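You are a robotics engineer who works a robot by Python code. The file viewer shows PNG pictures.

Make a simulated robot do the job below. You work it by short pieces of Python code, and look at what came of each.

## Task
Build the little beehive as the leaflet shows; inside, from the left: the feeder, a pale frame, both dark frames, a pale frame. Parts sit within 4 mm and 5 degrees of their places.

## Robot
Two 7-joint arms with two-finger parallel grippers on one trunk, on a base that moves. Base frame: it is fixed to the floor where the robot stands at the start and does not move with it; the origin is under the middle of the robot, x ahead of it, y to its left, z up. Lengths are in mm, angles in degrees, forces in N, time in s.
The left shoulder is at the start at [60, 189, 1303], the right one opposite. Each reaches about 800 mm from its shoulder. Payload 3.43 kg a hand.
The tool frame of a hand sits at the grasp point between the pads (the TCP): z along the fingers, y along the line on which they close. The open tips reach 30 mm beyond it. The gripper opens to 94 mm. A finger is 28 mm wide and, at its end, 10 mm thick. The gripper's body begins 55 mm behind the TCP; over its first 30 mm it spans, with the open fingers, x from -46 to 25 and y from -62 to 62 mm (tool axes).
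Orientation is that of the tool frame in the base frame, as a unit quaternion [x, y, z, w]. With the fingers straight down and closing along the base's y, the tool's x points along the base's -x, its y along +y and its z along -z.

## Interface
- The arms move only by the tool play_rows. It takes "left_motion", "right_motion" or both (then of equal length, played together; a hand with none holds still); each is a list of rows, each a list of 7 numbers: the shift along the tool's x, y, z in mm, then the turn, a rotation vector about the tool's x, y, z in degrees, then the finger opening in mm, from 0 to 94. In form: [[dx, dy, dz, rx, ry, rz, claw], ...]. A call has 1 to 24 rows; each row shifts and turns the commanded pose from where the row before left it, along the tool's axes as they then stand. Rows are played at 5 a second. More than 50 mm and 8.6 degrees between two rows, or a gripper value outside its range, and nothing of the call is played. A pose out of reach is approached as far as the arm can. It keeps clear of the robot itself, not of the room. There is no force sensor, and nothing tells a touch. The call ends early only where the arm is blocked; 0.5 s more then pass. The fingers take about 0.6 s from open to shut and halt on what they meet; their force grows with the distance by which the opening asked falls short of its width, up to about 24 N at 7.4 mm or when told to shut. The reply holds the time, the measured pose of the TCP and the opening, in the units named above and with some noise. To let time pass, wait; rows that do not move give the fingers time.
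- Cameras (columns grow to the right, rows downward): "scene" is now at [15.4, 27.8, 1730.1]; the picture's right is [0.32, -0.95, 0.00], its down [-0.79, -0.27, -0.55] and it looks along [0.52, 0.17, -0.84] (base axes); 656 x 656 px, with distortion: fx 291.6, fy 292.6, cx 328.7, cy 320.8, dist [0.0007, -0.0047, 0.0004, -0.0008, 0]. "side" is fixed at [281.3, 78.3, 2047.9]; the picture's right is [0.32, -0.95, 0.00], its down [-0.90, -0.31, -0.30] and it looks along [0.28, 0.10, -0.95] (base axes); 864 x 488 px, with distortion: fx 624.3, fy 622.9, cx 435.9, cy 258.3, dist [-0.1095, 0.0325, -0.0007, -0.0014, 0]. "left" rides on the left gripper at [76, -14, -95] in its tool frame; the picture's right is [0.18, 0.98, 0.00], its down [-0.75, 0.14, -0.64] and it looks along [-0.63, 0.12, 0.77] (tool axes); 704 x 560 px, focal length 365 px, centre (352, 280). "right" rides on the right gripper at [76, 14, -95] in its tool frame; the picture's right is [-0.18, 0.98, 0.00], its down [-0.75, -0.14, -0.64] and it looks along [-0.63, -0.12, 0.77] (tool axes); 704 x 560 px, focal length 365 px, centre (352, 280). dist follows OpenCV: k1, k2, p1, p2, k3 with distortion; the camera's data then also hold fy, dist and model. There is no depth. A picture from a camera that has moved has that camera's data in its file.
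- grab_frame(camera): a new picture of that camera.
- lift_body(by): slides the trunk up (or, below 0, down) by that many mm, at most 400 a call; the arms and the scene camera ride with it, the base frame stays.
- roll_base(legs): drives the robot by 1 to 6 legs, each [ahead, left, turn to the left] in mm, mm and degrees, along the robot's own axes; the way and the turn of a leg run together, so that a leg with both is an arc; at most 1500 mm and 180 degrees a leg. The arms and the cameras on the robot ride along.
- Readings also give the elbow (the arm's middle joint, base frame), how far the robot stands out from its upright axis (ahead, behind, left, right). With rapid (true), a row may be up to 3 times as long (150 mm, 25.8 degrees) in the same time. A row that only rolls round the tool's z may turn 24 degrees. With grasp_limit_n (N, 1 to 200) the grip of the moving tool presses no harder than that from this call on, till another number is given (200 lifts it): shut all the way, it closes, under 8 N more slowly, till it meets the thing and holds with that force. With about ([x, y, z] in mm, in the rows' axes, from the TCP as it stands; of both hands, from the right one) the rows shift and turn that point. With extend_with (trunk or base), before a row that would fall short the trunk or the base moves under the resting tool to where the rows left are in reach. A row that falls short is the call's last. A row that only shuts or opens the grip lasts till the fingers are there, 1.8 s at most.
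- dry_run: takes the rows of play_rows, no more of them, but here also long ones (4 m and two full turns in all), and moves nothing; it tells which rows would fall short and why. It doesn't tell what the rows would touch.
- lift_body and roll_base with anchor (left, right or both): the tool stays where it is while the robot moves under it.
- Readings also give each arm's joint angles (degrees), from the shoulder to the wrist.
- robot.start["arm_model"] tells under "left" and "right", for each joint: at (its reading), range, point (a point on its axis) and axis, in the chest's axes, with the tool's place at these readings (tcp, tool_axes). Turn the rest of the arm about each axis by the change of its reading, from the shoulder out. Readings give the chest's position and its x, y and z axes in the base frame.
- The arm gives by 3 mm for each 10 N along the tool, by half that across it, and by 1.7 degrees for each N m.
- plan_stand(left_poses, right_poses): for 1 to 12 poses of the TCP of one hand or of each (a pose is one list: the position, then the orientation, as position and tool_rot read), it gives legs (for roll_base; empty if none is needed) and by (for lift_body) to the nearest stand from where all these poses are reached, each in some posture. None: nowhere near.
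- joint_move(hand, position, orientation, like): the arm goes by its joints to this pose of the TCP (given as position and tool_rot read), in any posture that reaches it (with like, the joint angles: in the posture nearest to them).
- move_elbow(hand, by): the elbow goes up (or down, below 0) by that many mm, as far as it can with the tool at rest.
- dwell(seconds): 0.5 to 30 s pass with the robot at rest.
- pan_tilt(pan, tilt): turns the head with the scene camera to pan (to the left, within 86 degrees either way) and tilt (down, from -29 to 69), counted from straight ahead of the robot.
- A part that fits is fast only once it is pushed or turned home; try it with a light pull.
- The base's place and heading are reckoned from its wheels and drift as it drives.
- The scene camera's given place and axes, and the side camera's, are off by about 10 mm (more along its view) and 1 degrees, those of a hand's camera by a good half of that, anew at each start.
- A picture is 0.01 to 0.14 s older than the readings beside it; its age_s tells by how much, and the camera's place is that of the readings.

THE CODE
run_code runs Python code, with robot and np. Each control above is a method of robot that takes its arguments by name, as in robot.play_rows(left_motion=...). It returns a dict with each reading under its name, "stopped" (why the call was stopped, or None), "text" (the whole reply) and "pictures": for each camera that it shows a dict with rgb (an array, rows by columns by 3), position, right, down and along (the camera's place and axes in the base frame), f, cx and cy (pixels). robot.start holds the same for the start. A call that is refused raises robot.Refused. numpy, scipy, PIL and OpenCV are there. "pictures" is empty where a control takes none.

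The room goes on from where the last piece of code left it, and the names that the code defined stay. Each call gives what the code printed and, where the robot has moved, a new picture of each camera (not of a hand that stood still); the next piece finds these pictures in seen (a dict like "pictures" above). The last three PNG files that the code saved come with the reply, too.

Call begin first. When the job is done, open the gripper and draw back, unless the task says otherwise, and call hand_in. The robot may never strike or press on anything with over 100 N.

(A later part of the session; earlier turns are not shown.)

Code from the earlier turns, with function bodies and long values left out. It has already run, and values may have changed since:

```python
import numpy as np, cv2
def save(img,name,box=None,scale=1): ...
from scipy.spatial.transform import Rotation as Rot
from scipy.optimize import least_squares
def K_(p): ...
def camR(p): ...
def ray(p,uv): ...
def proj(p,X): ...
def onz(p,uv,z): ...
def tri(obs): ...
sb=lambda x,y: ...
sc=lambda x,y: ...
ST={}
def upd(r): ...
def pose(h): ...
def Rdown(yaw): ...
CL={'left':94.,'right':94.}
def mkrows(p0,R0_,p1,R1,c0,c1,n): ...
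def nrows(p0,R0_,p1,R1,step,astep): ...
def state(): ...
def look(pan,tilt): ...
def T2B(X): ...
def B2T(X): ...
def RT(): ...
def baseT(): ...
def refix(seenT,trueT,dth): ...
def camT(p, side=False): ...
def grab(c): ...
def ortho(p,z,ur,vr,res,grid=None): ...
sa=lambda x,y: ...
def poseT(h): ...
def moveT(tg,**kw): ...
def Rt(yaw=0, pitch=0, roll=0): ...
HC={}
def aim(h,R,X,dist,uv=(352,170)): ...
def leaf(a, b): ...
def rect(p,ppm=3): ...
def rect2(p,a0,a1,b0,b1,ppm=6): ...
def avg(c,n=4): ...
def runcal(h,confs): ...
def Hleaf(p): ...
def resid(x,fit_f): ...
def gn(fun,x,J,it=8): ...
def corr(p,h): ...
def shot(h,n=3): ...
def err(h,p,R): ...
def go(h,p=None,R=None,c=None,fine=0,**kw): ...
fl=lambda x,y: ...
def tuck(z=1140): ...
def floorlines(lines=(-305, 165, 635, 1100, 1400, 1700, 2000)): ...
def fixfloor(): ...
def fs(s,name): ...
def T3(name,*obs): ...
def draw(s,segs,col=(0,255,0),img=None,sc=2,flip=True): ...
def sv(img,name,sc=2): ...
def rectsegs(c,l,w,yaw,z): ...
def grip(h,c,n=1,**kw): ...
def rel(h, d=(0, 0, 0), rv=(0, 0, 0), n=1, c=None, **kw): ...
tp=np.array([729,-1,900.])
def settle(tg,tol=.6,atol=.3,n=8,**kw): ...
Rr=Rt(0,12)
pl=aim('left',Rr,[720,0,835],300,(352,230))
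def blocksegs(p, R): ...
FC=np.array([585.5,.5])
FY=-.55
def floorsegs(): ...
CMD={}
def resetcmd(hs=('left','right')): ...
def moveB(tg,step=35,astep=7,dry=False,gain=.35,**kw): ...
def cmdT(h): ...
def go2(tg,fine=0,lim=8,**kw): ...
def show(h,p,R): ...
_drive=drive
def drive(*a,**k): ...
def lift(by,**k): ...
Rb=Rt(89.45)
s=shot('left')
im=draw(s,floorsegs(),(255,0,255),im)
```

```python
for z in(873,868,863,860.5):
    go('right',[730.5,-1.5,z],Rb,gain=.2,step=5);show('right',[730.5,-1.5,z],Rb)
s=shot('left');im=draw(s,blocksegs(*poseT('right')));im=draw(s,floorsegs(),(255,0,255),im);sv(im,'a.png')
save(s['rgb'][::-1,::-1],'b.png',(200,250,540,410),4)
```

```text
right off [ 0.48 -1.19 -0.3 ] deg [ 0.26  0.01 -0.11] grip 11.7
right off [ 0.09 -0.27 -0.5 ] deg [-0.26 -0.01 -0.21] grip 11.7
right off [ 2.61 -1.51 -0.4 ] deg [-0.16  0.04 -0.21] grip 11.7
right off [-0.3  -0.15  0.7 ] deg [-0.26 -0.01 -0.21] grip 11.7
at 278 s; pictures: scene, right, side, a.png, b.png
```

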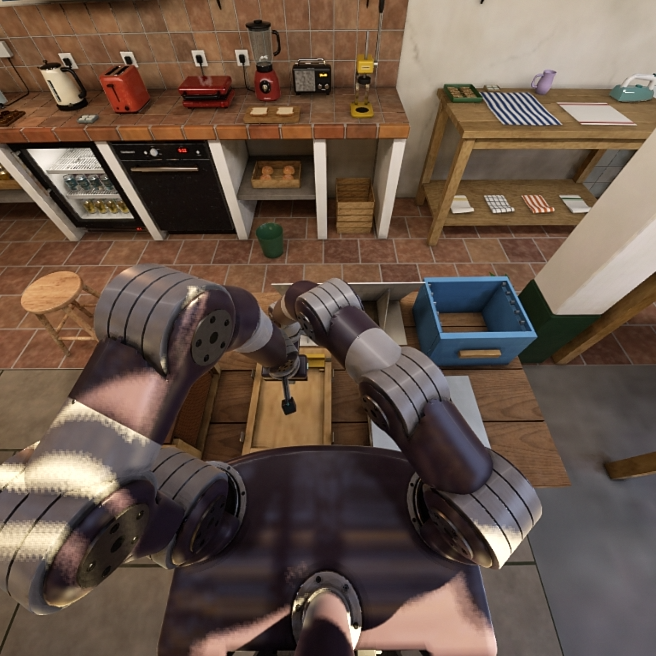

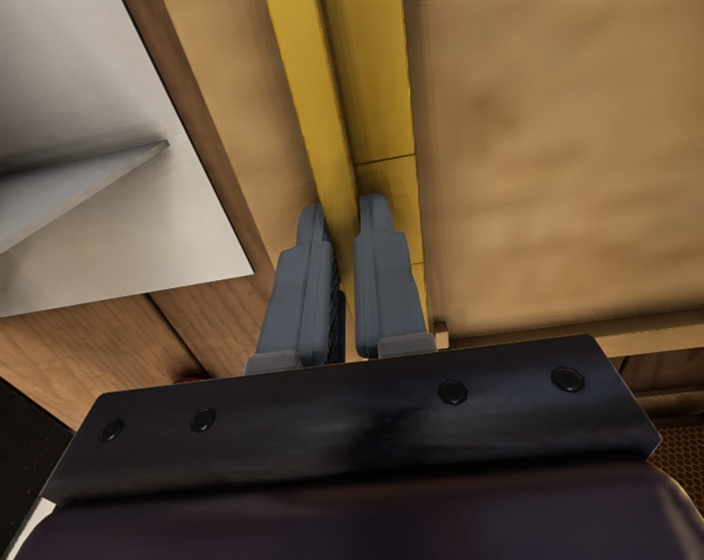

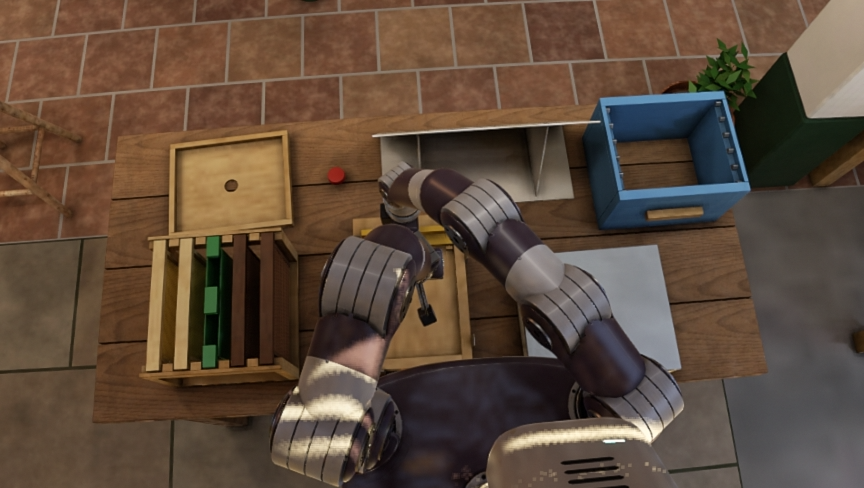

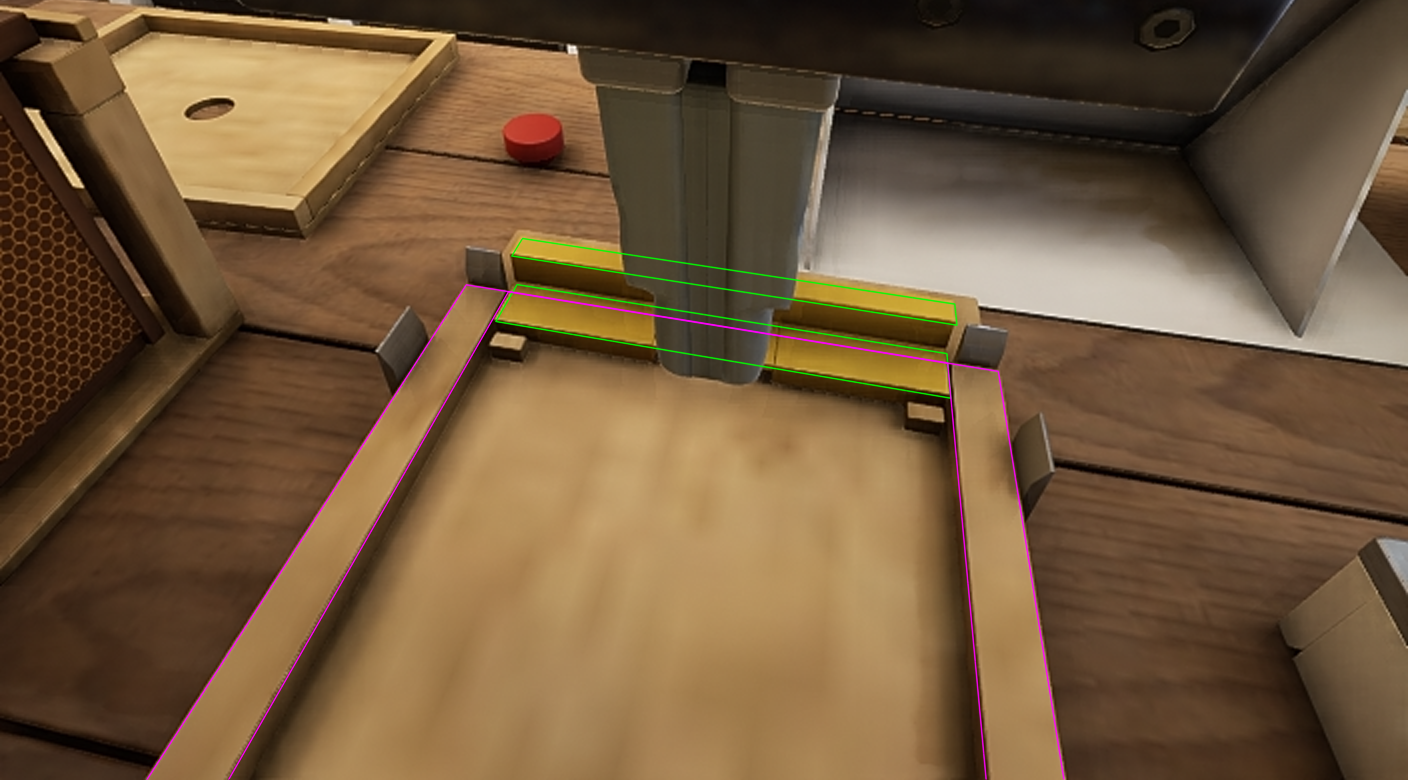

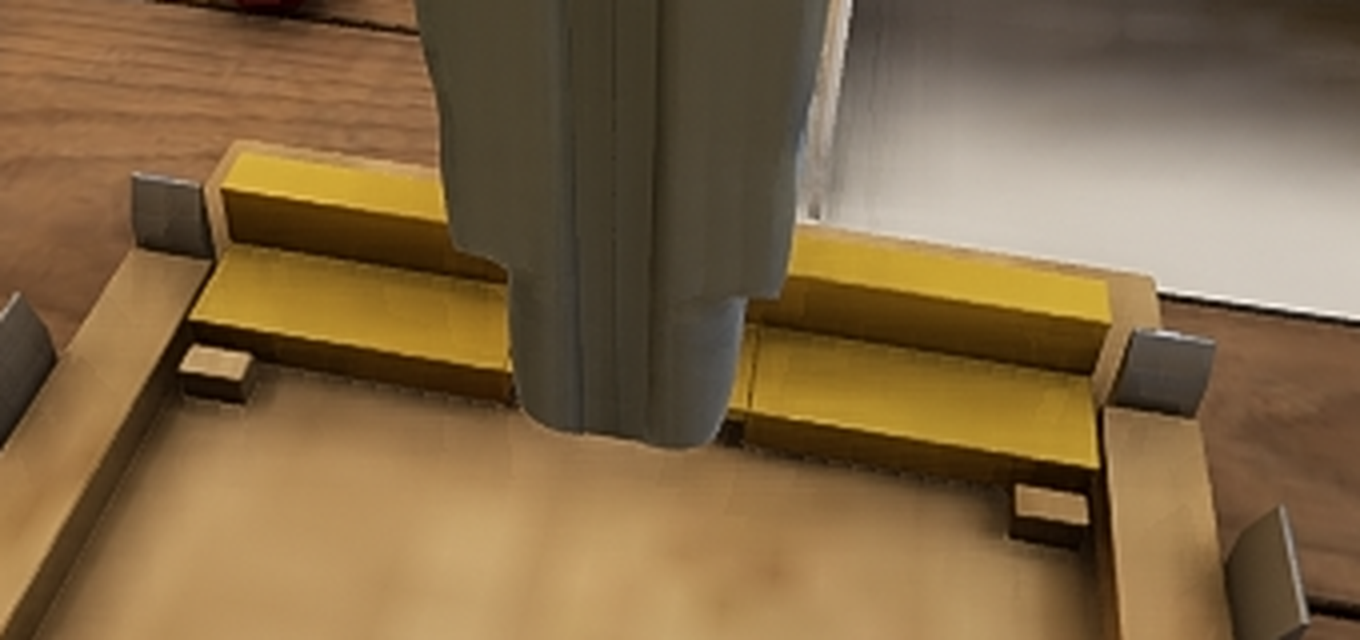

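```python
go('right',[728.5,-1.5,859.8],Rb,gain=0,step=2);show('right',[728.5,-1.5,859.8],Rb)
s=shot('left')
save(s['rgb'][::-1,::-1],'a.png',(200,250,540,410),4)
grip('right',30,2)
go('right',[729,-1.5,900],Rb,step=15)
s=shot('left')
save(s['rgb'][::-1,::-1],'b.png',(200,250,540,410),4)
go('left',[560,120,1060],Rt(0),c=94)
go('right',[729,-1.5,940],Rb,c=94)
go('right',[680,0,1000],Rt(0,-20))
s=shot('right');save(ortho(s,825,(640,800),(-140,140),.2,10),'c.png')
```

```text
right off [ 0.94  0.53 -0.2 ] deg [-0.06  0.1  -0.01] grip 11.7
grip [29.5]
['right hand out of reach, approached as far as the arm can: row 8 (row 8: joint 6 at its end (1 is at the shoulder); short by 3.0 mm and 3.0 degrees)', 'chest axes: [[0.862, 0.5069, -0.0011], [-0.5069, 0.862, -0.001], [0.0004, 0.0014, 1.0]]']
SHORT {'right': (array([-21.25,   2.18,  27.6 ]), array([ -7.36,   7.68, -41.36]))}
Traceback (most recent call last):
  File "code38", line 11, in <module>
    go('right',[680,0,1000],Rt(0,-20))
    ~~^^^^^^^^^^^^^^^^^^^^^^^^^^^^^^^^
  File "code19", line 16, in go
    return go2({h:(p,R,c)},fine,**kw)
  File "code36", line 34, in go2
    print('SHORT',E); raise RuntimeError('move fell short')
                      ^^^^^^^^^^^^^^^^^^^^^^^^^^^^^^^^^^^^^
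RuntimeError: move fell short
at 285 s; pictures: scene, right, left, side, a.png, b.png
```

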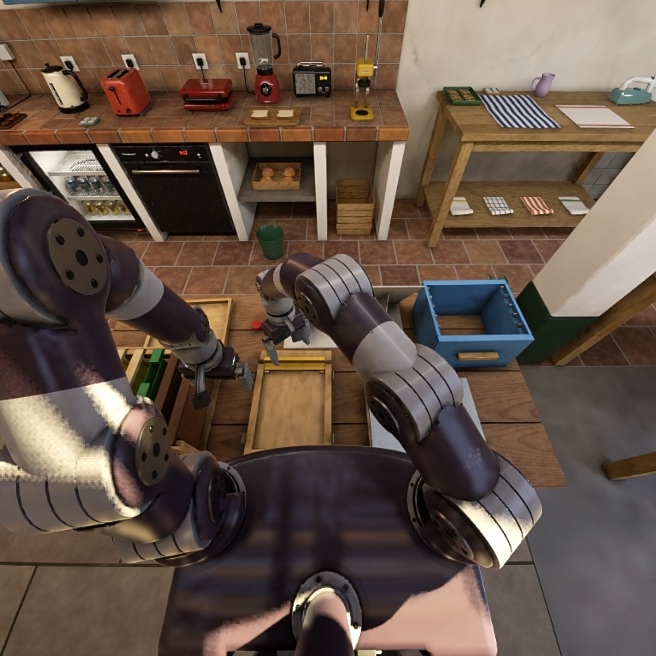

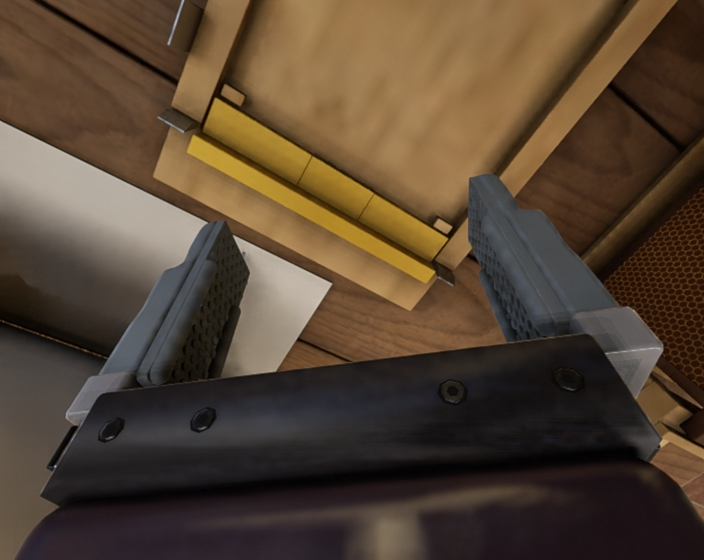

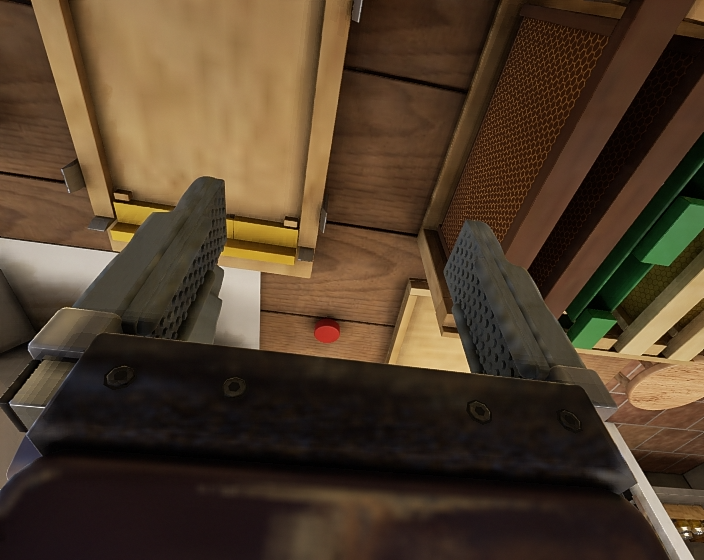

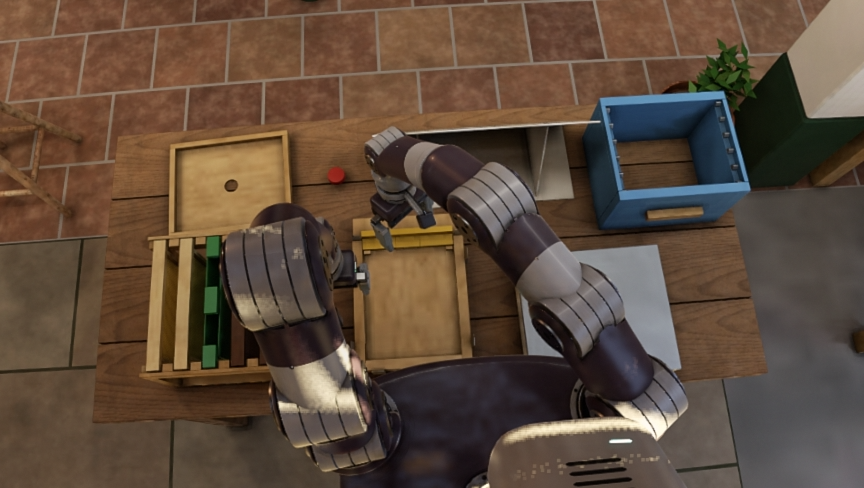

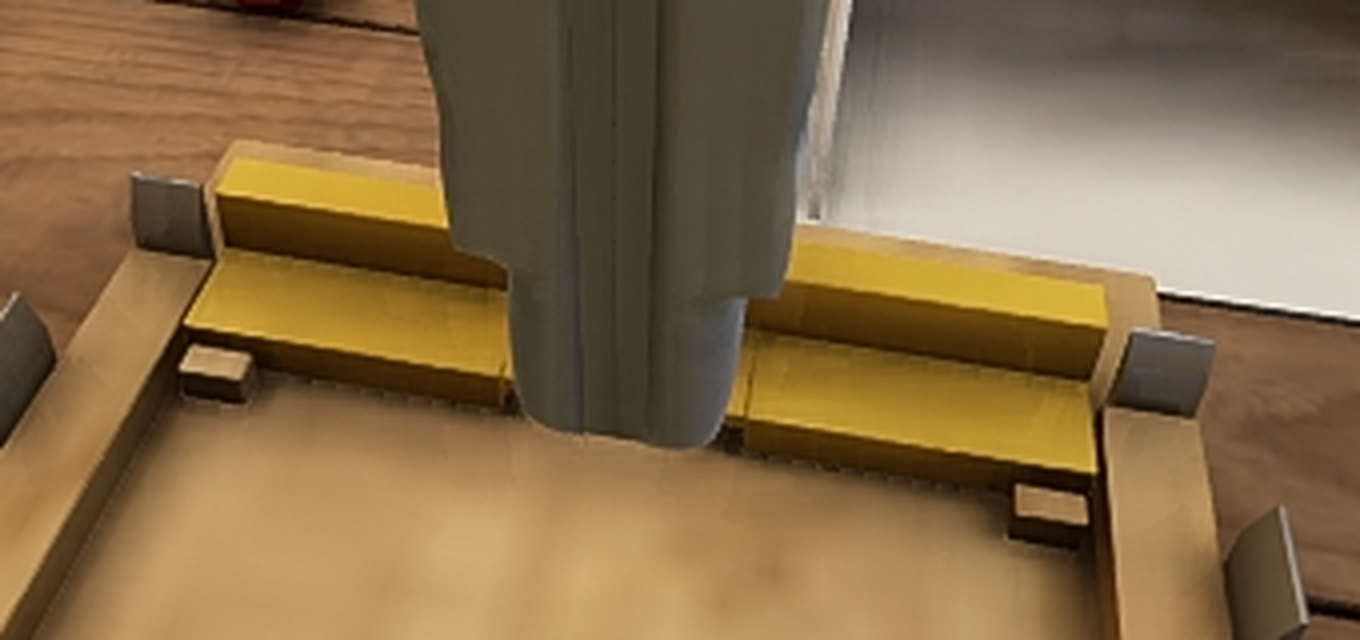

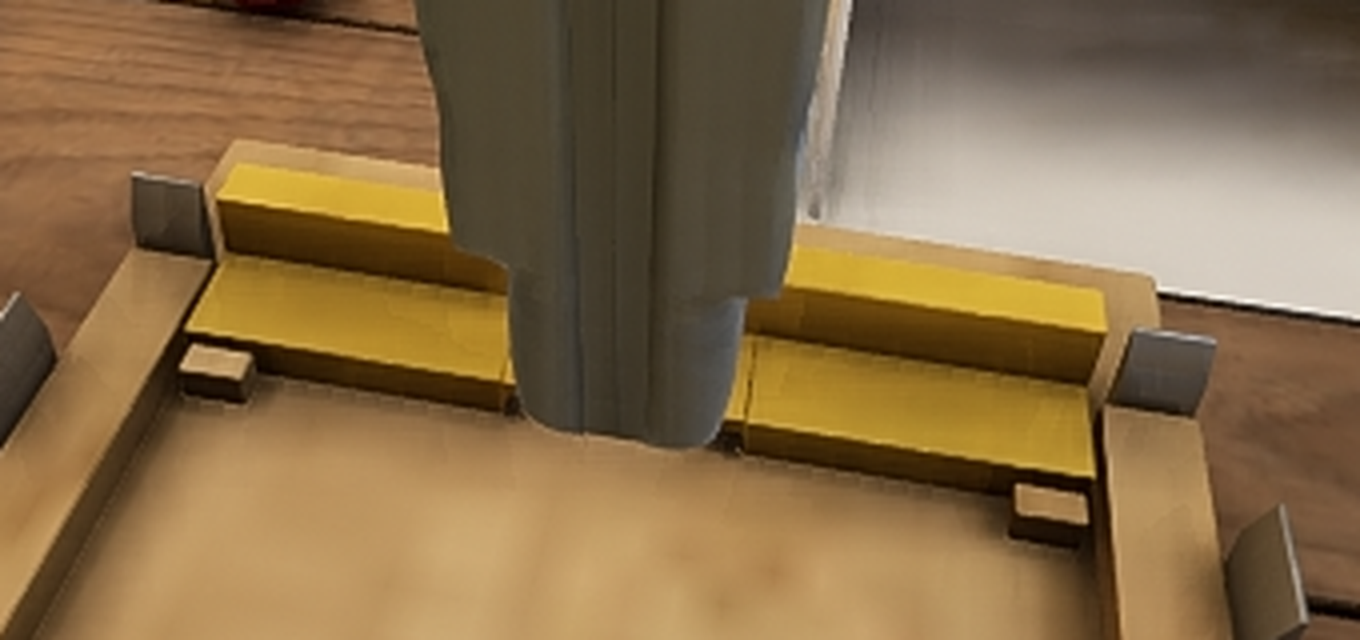

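```python
s=shot('right');save(ortho(s,823.5,(660,790),(-140,140),.2,10),'a.png')
go('right',[620,-200,1050],Rt(0,0));state()
```

```text
left B [ 637.6  238.3 1061.8] T [ 563.58  121.63 1061.8 ] grip 93.8 j [9.1, 8.1, 17.1, 136.8, -0.2, 17.7, -9.1]
right B [ 849.1  -12.3 1051.1] T [ 619.16 -201.55 1051.1 ] grip 93.9 j [-17.6, 16.4, 19.0, 120.8, 0.3, 23.6, 17.4]
base [501.9, -108.2, 30.6] T [ 271.17 -108.54] out [402.0, 254.0, 289.0, 271.0] trunk [-799.0, 191.0] t 287.1
at 287 s; pictures: scene, right, side, a.png
```

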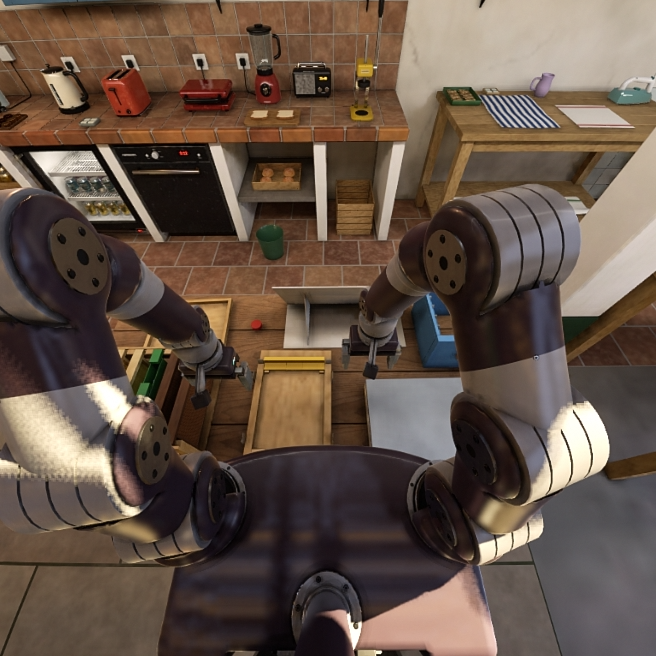

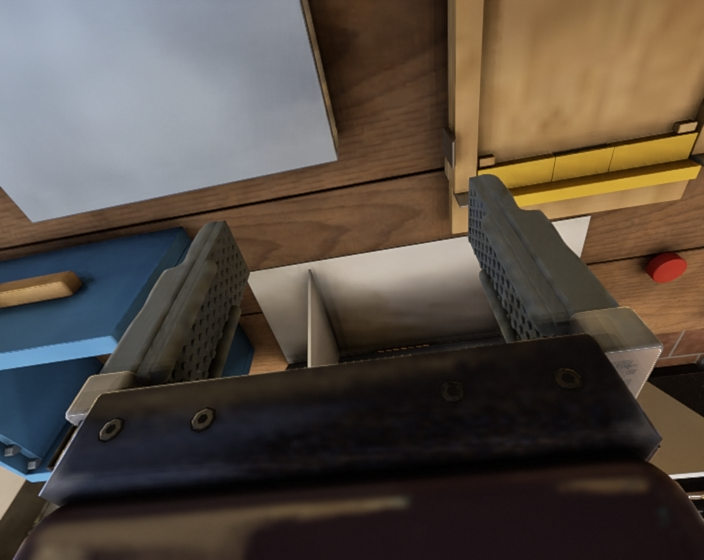

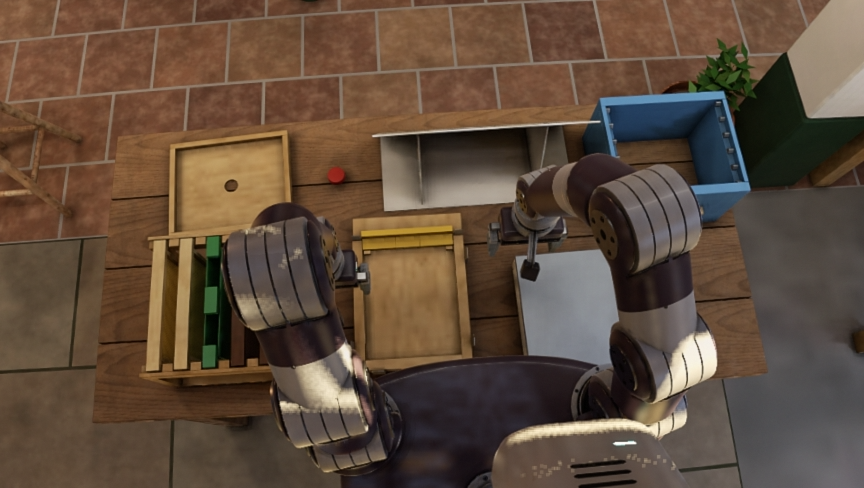

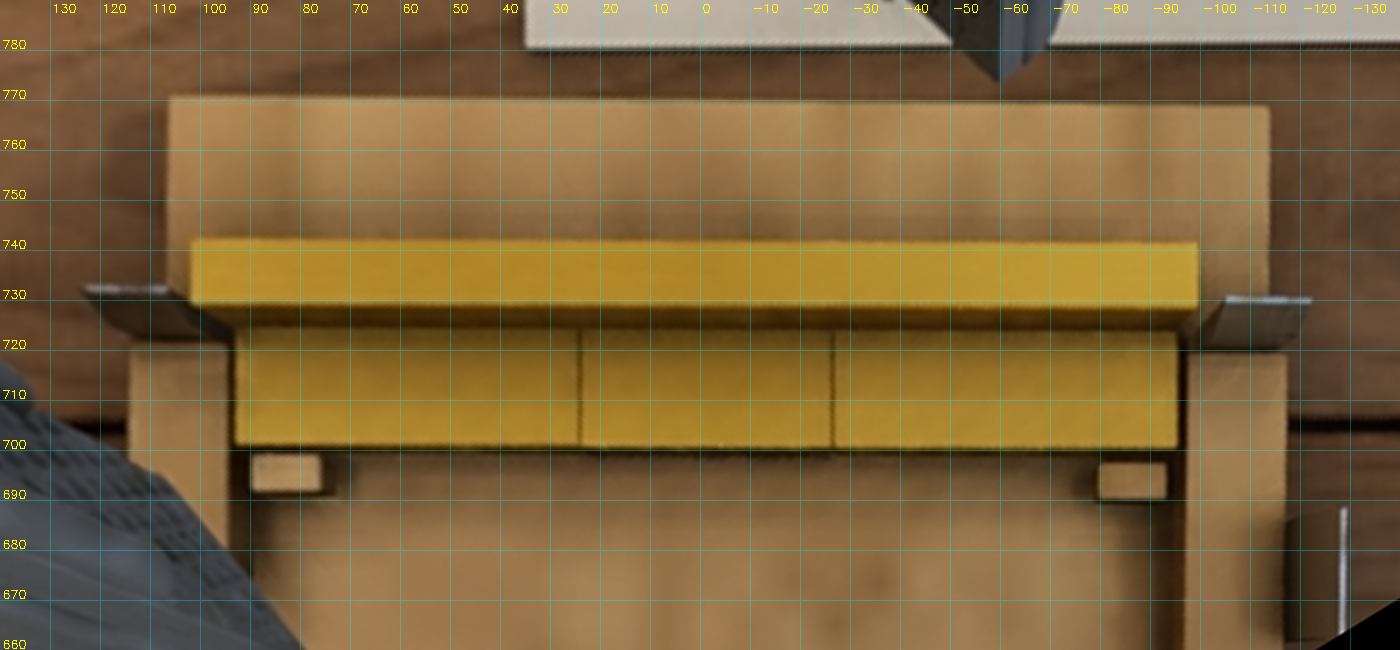

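```python
tuck(1080)
lift(70)
drive(20,-110,0)
drive(30,-950,0)
pa=look(-35,50);pa=shot('scene')
sR=shot('right');sL=shot('left')
save(ortho(pa,0,(-400,1800),(-2200,-300),2.5,200),'a.png')
save(ortho(sR,0,(-400,1800),(-2200,-300),2.5,200),'b.png')
an,du=floorlines()
```

```text
base T [  17.63 -109.68    0.2 ]
base T [  20.99 -929.88   -0.2 ]
angle 0.9894987865507119 n 50 du [ 45. -49.  31.  -4.   4.   1.  -8. -11.   4.  -9.  -1.   5. -34.   3.   3.  -8.  -4. -18.]
at 299 s; pictures: scene, right, left, side, a.png, b.png
```

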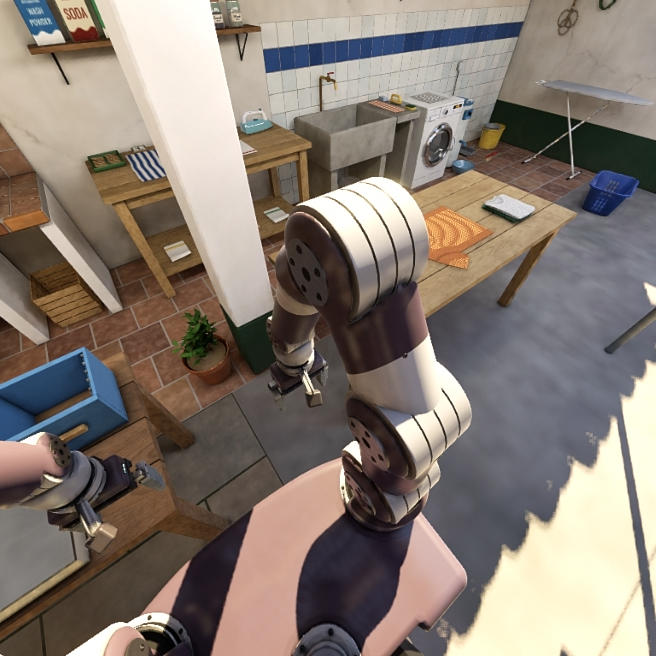

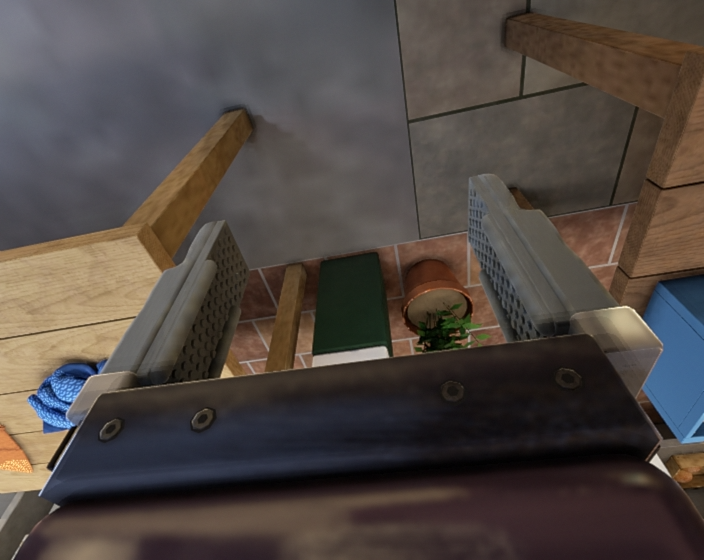

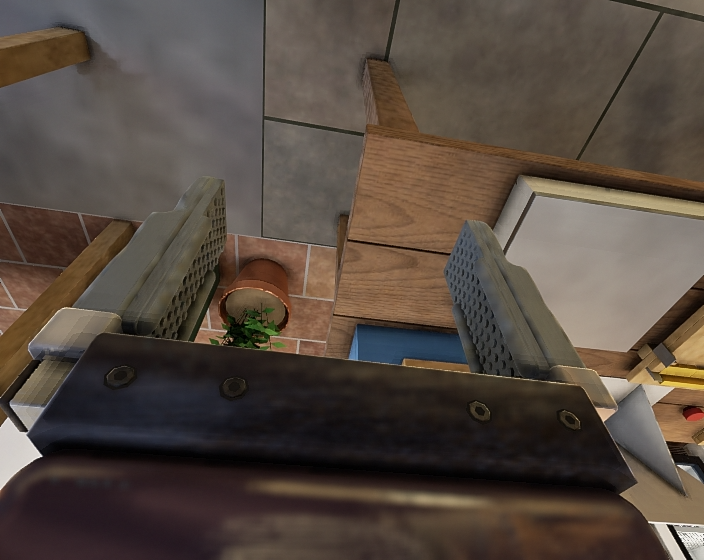

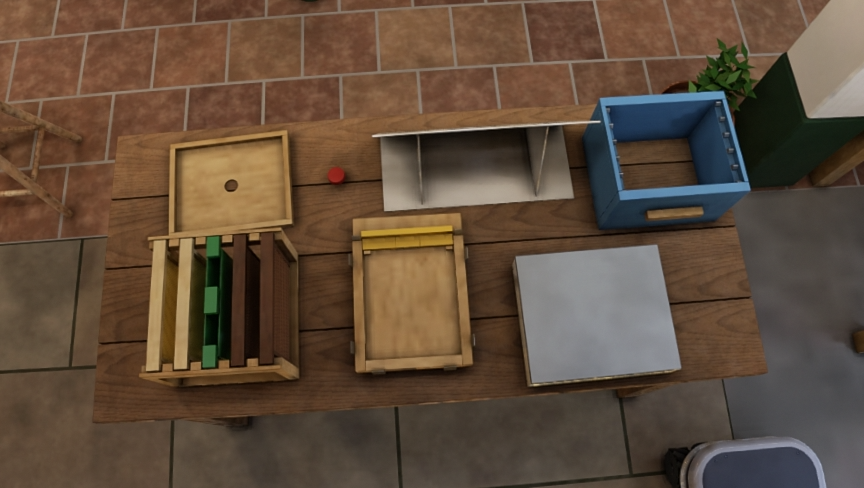

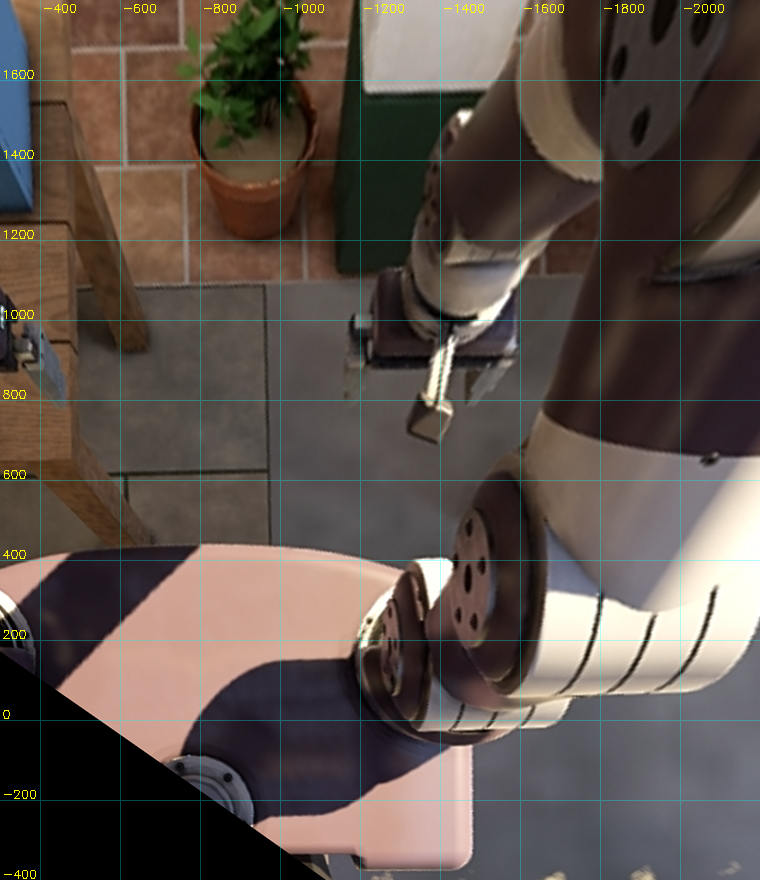

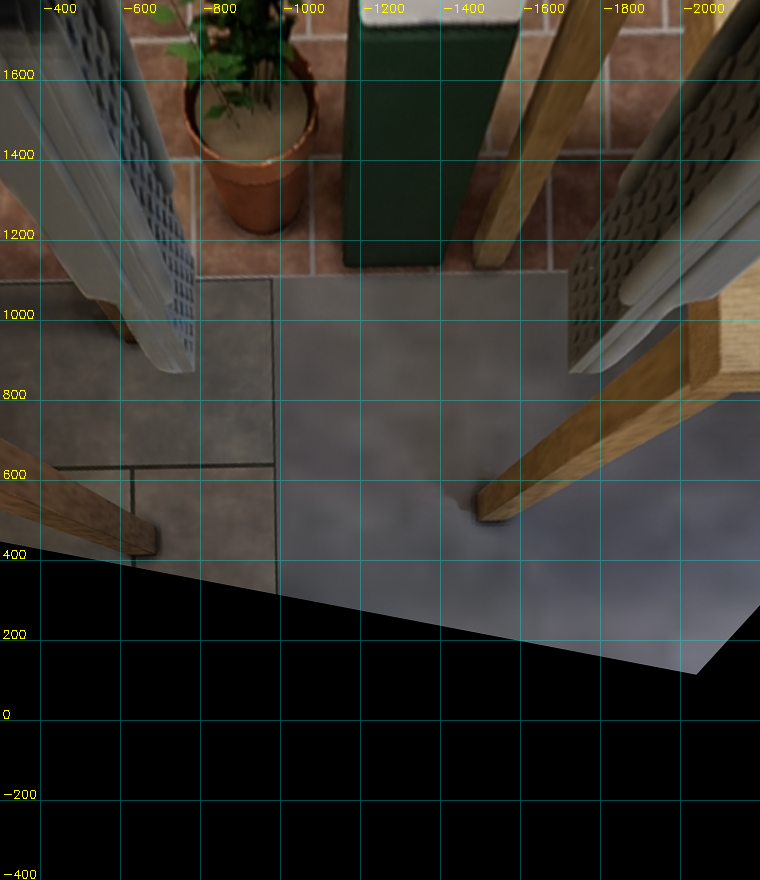

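```python
b=baseT();refix(b,b,.9)
drive(60,-1040,0)
drive(60,-1040,90)
fixfloor()
drive(780,-1040,90)
sR=shot('right');sL=shot('left')
save(np.hstack([ortho(sL,775,(350,1150),(-900,-300),1,50),ortho(sR,775,(350,1150),(-900,-300),1,50)]),'a.png')
save(np.hstack([ortho(sL,946,(650,1050),(-800,-350),.6,20),ortho(sR,946,(650,1050),(-800,-350),.6,20)]),'b.png')
state()
```

```text
base T [   58.06 -1042.31    -0.  ]
base T [   61.38 -1043.98    87.8 ]
angle -0.8371262242839066 n 78 du [-14.   0. -13.  -1. -12.   0. -12.  -1.   2.  -1. -10. -10.  58. -77. -13.  15.   1.  -5. -18. -16.  -4. -17.  -3.  -6. -14. -19. -15. -21. -24.  -4.   9.]
fixed [   51.54 -1043.98    88.63]
base T [  785.04 -1039.59    89.93]
left B [1119.3 -476.7 1151.8] T [ 605.87 -740.09 1151.8 ] grip 93.8 j [-2.4, 2.7, 18.0, 135.5, 0.2, 23.4, 2.5]
right B [1429.6 -293.7 1149. ] T [ 966.11 -739.69 1149.  ] grip 93.9 j [-1.7, 4.4, 16.5, 135.8, -0.1, 23.3, 1.8]
base [1425.6, -644.0, 120.4] T [  785.04 -1039.59] out [347.0, 258.0, 267.0, 255.0] trunk [-867.0, 123.0] t 308.9
at 309 s; pictures: scene, right, left, side, a.png, b.png
```

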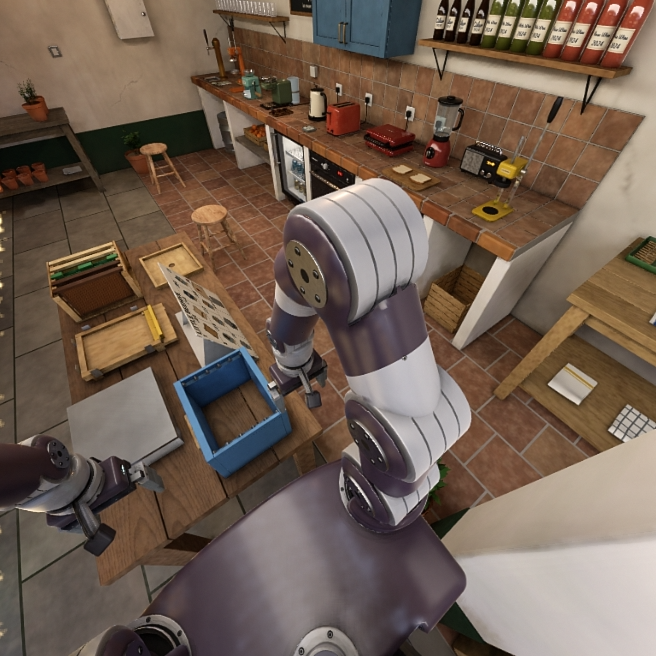

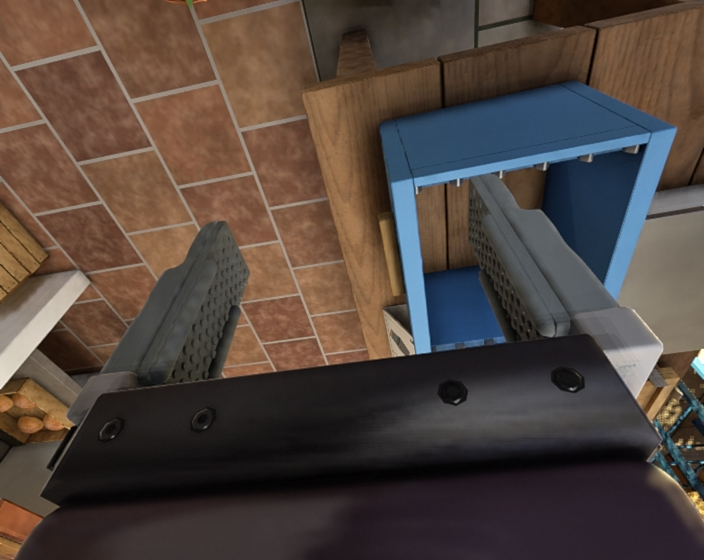

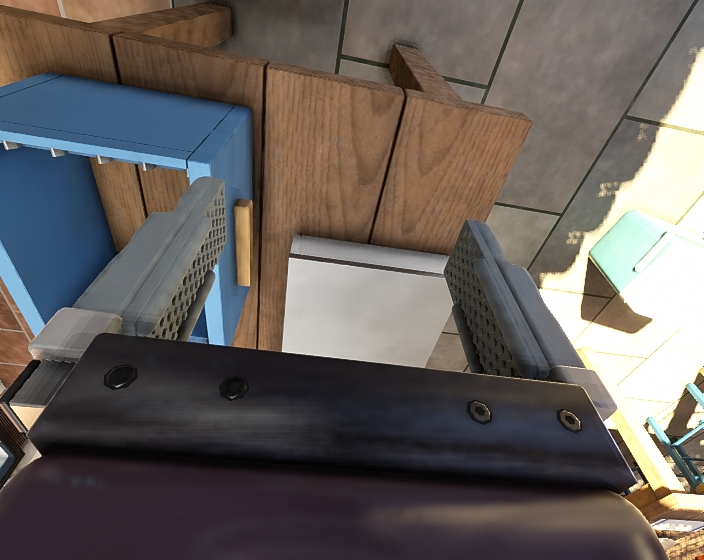

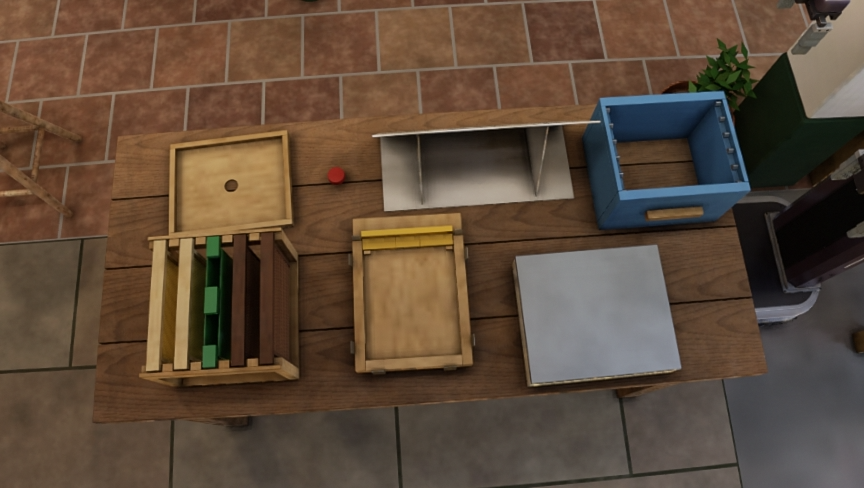

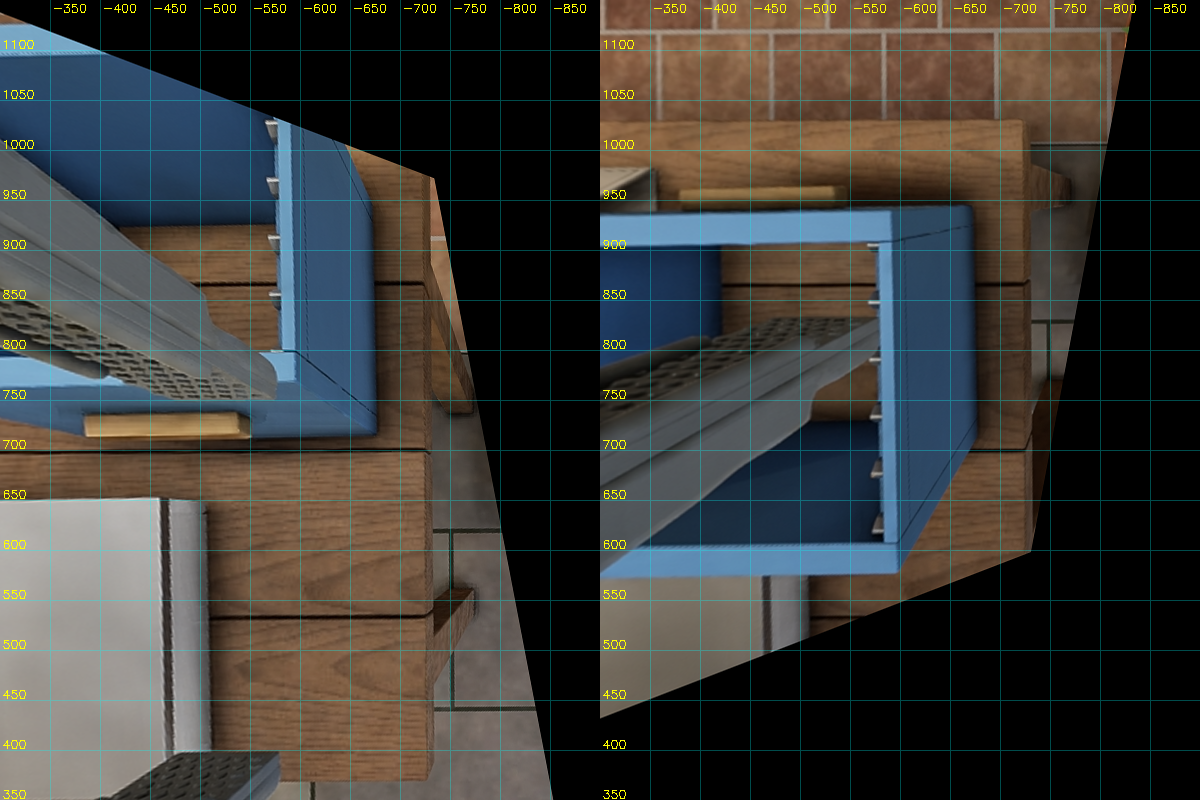

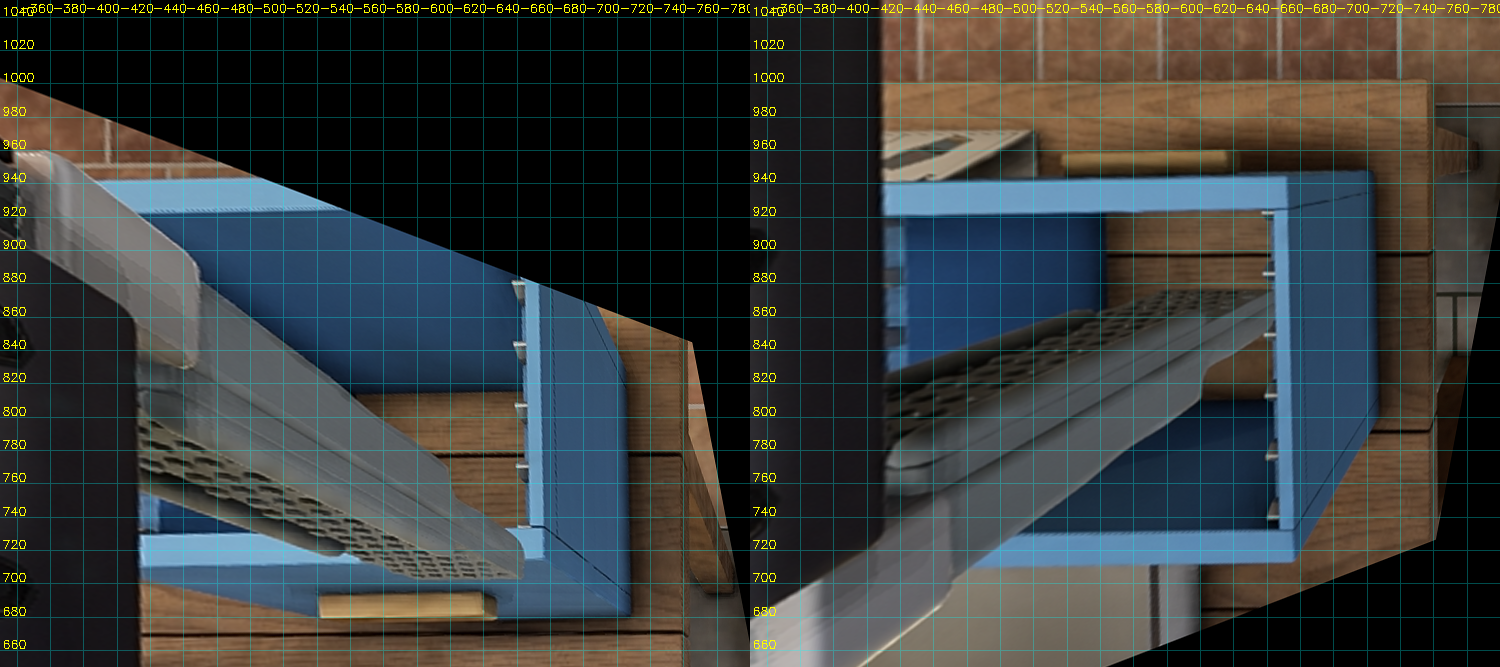

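```python
refix((375,-727),(389,-738),.3);resetcmd()
def toolcam(h):
    c,M=HC[h];return corr(dict(position=c,right=M[:,0],down=M[:,1],along=M[:,2],f=364.7,cx=352,cy=280),h)
def gmask(h,w,dil=5):
    s=toolcam(h);m=np.zeros((560,704),np.uint8)
    def hull(P_):
        cv2.fillConvexPoly(m,cv2.convexHull(np.round(proj(s,P_)).astype(np.int32)),255)
    for sg in(1,-1):
        hull([[x,sg*(w/2+y),30] for x in(-14,14) for y in(0,10)]+[[x,sg*(w/2+y),8] for x in(-15,15) for y in(0,16)]+[[x,sg*(w/2+y),-55] for x in(-16,17) for y in(0,22)])
    pts=np.array([[0,335],[100,333],[704,395],[704,560],[0,560]]) if h=='left' else np.array([[0,400],[100,390],[595,332],[704,332],[704,560],[0,560]])
    cv2.fillPoly(m,[pts],255)
    return 255-cv2.dilate(m,np.ones((2*dil+1,2*dil+1),np.uint8))
_shot=shot
def shot(h,n=3):
    s=_shot(h,n);s['h']=h
    if h in('left','right'): s['mask']=gmask(h,ST[h+'_grip_width']); s['tcp']=poseT(h)
    return s
from scipy.ndimage import map_coordinates,gaussian_filter
def fit(model,x0,free,views,search=(8,5,3,2),sig=None,ds=6,thr=4,verbose=True):
    x=np.array(x0,float);free=list(free)
    for s in views:
        if 'sm' not in s: s['sm']=gaussian_filter(s['rgb'].astype(np.float32),(.7,.7,0))
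    for W in search:
        obs=[]
        segs=model(x)
        for vi,s in enumerate(views):
            for si,(a,b) in enumerate(segs):
                L=np.linalg.norm(b-a);n=max(2,int(L/ds));t=(np.arange(n)+.5)/n;t=.5+(t-.5)*max(.3,1-4/L)
                X=a+t[:,None]*(b-a)
                if (((X-s['position'])@camR(s))[:,2]<30).any(): continue
                q=proj(s,X);d=proj(s,X+(b-a)/L)-q;d/=np.linalg.norm(d,axis=1)[:,None];nn=np.c_[-d[:,1],d[:,0]]
                Hh,Ww=s['rgb'].shape[:2]
                ok=(q[:,0]>W+2)&(q[:,0]<Ww-W-3)&(q[:,1]>W+2)&(q[:,1]<Hh-W-3)
                if 'mask' in s: ok[ok]=s['mask'][q[ok,1].round().astype(int),q[ok,0].round().astype(int)]>0
                if not ok.any(): continue
                q,nn,t,d=q[ok],nn[ok],t[ok],d[ok];k=np.arange(-W-1,W+1.01,.25)
                pr=0
                for o in(-1.5,0,1.5):
                    Q=(q+o*d)[:,None]+k[None,:,None]*nn[:,None]
                    pr=pr+np.stack([map_coordinates(s['sm'][...,c],[Q[...,1],Q[...,0]],order=1,mode='nearest') for c in range(3)],-1)/3
                g=np.linalg.norm(pr[:,4:]-pr[:,:-4],axis=-1);kk=k[2:-2]
                j=np.argmax(g*np.exp(-.5*(kk/(1.2*W))**2),1)
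                for i in range(len(q)):
                    if g[i,j[i]]>thr and 1<j[i]<len(kk)-2:
                        w_=g[i,j[i]-2:j[i]+3];obs.append((vi,si,t[i],*(q[i]+nn[i]*(w_@kk[j[i]-2:j[i]+3])/w_.sum()),*nn[i]))
        O=np.array(obs);vi=O[:,0].astype(int);si=O[:,1].astype(int)
        def res(y):
            z=x.copy();z[free]=y;S=np.array(model(z));X=S[si,0]+O[:,2:3]*(S[si,1]-S[si,0]);r=np.zeros(len(O))
            for k_,s in enumerate(views):
                m=vi==k_
                if m.any(): r[m]=((proj(s,X[m])-O[m,3:5])*O[m,5:7]).sum(1)
            return np.r_[r,(y-np.array(x0,float)[free])/(20 if sig is None else np.array(sig))]
        sol=least_squares(res,x[free],loss='cauchy',f_scale=max(.6,W/5),diff_step=None,x_scale=1.);x[free]=sol.x
    r=sol.fun[:len(O)]
    if verbose: print('fit',x,'n',len(O),'inl',int((abs(r)<1).sum()),'med',round(float(np.median(abs(r))),2))
    return x
def place(x,segs):
    R=Rot.from_euler('zyx',[x[3],x[4],x[5]],degrees=True).as_matrix() if 0 else Rot.from_euler('ZYX',[x[3],x[4],x[5]],degrees=True).as_matrix()
    return [(x[:3]+R@np.array(a,float),x[:3]+R@np.array(b,float)) for a,b in segs]
def rc(l,w,z=0,cx=0,cy=0):
    q=[(cx+a*l/2,cy+b*w/2,z) for a,b in[(1,1),(1,-1),(-1,-1),(-1,1)]];return [(q[i],q[(i+1)%4]) for i in range(4)]
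def boxm(x): return place(x,rc(x[6],x[7])+rc(x[8],x[9]))
go2({'left':([700,-740,1150],Rt(90),None),'right':([1000,-740,1150],Rt(90),None)})
go('left',[770,-600,1160],Rt(90,-12));X1=shot('left')
go('left',[620,-700,1150],Rt(90,0))
go('right',[900,-600,1160],Rt(90,-12));X2=shot('right')
xb=fit(boxm,[842,-551,946,90.6,0,0,270,230,252,192],[0,1,2,3,6,7,8,9],[X1,X2])
sv(draw(X1,boxm(xb)),'a.png');sv(draw(X2,boxm(xb)),'b.png')
```

```text
['left hand out of reach, approached as far as the arm can: row 5 (row 5: joint 6 at its end (1 is at the shoulder); short by 19.0 mm and 1.0 degrees)', 'chest axes: [[-0.5064, 0.8623, -0.0013], [-0.8623, -0.5064, 0.0004], [-0.0003, 0.0013, 1.0]]']
SHORT {'left': (array([ 7.44, 18.84,  3.7 ]), array([-1.37,  0.12,  0.12]))}
Traceback (most recent call last):
  File "code42", line 65, in <module>
    go('left',[770,-600,1160],Rt(90,-12));X1=shot('left')
    ~~^^^^^^^^^^^^^^^^^^^^^^^^^^^^^^^^^^^
  File "code19", line 16, in go
    return go2({h:(p,R,c)},fine,**kw)
  File "code36", line 34, in go2
    print('SHORT',E); raise RuntimeError('move fell short')
                      ^^^^^^^^^^^^^^^^^^^^^^^^^^^^^^^^^^^^^
RuntimeError: move fell short
at 313 s; pictures: scene, right, left, side
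```

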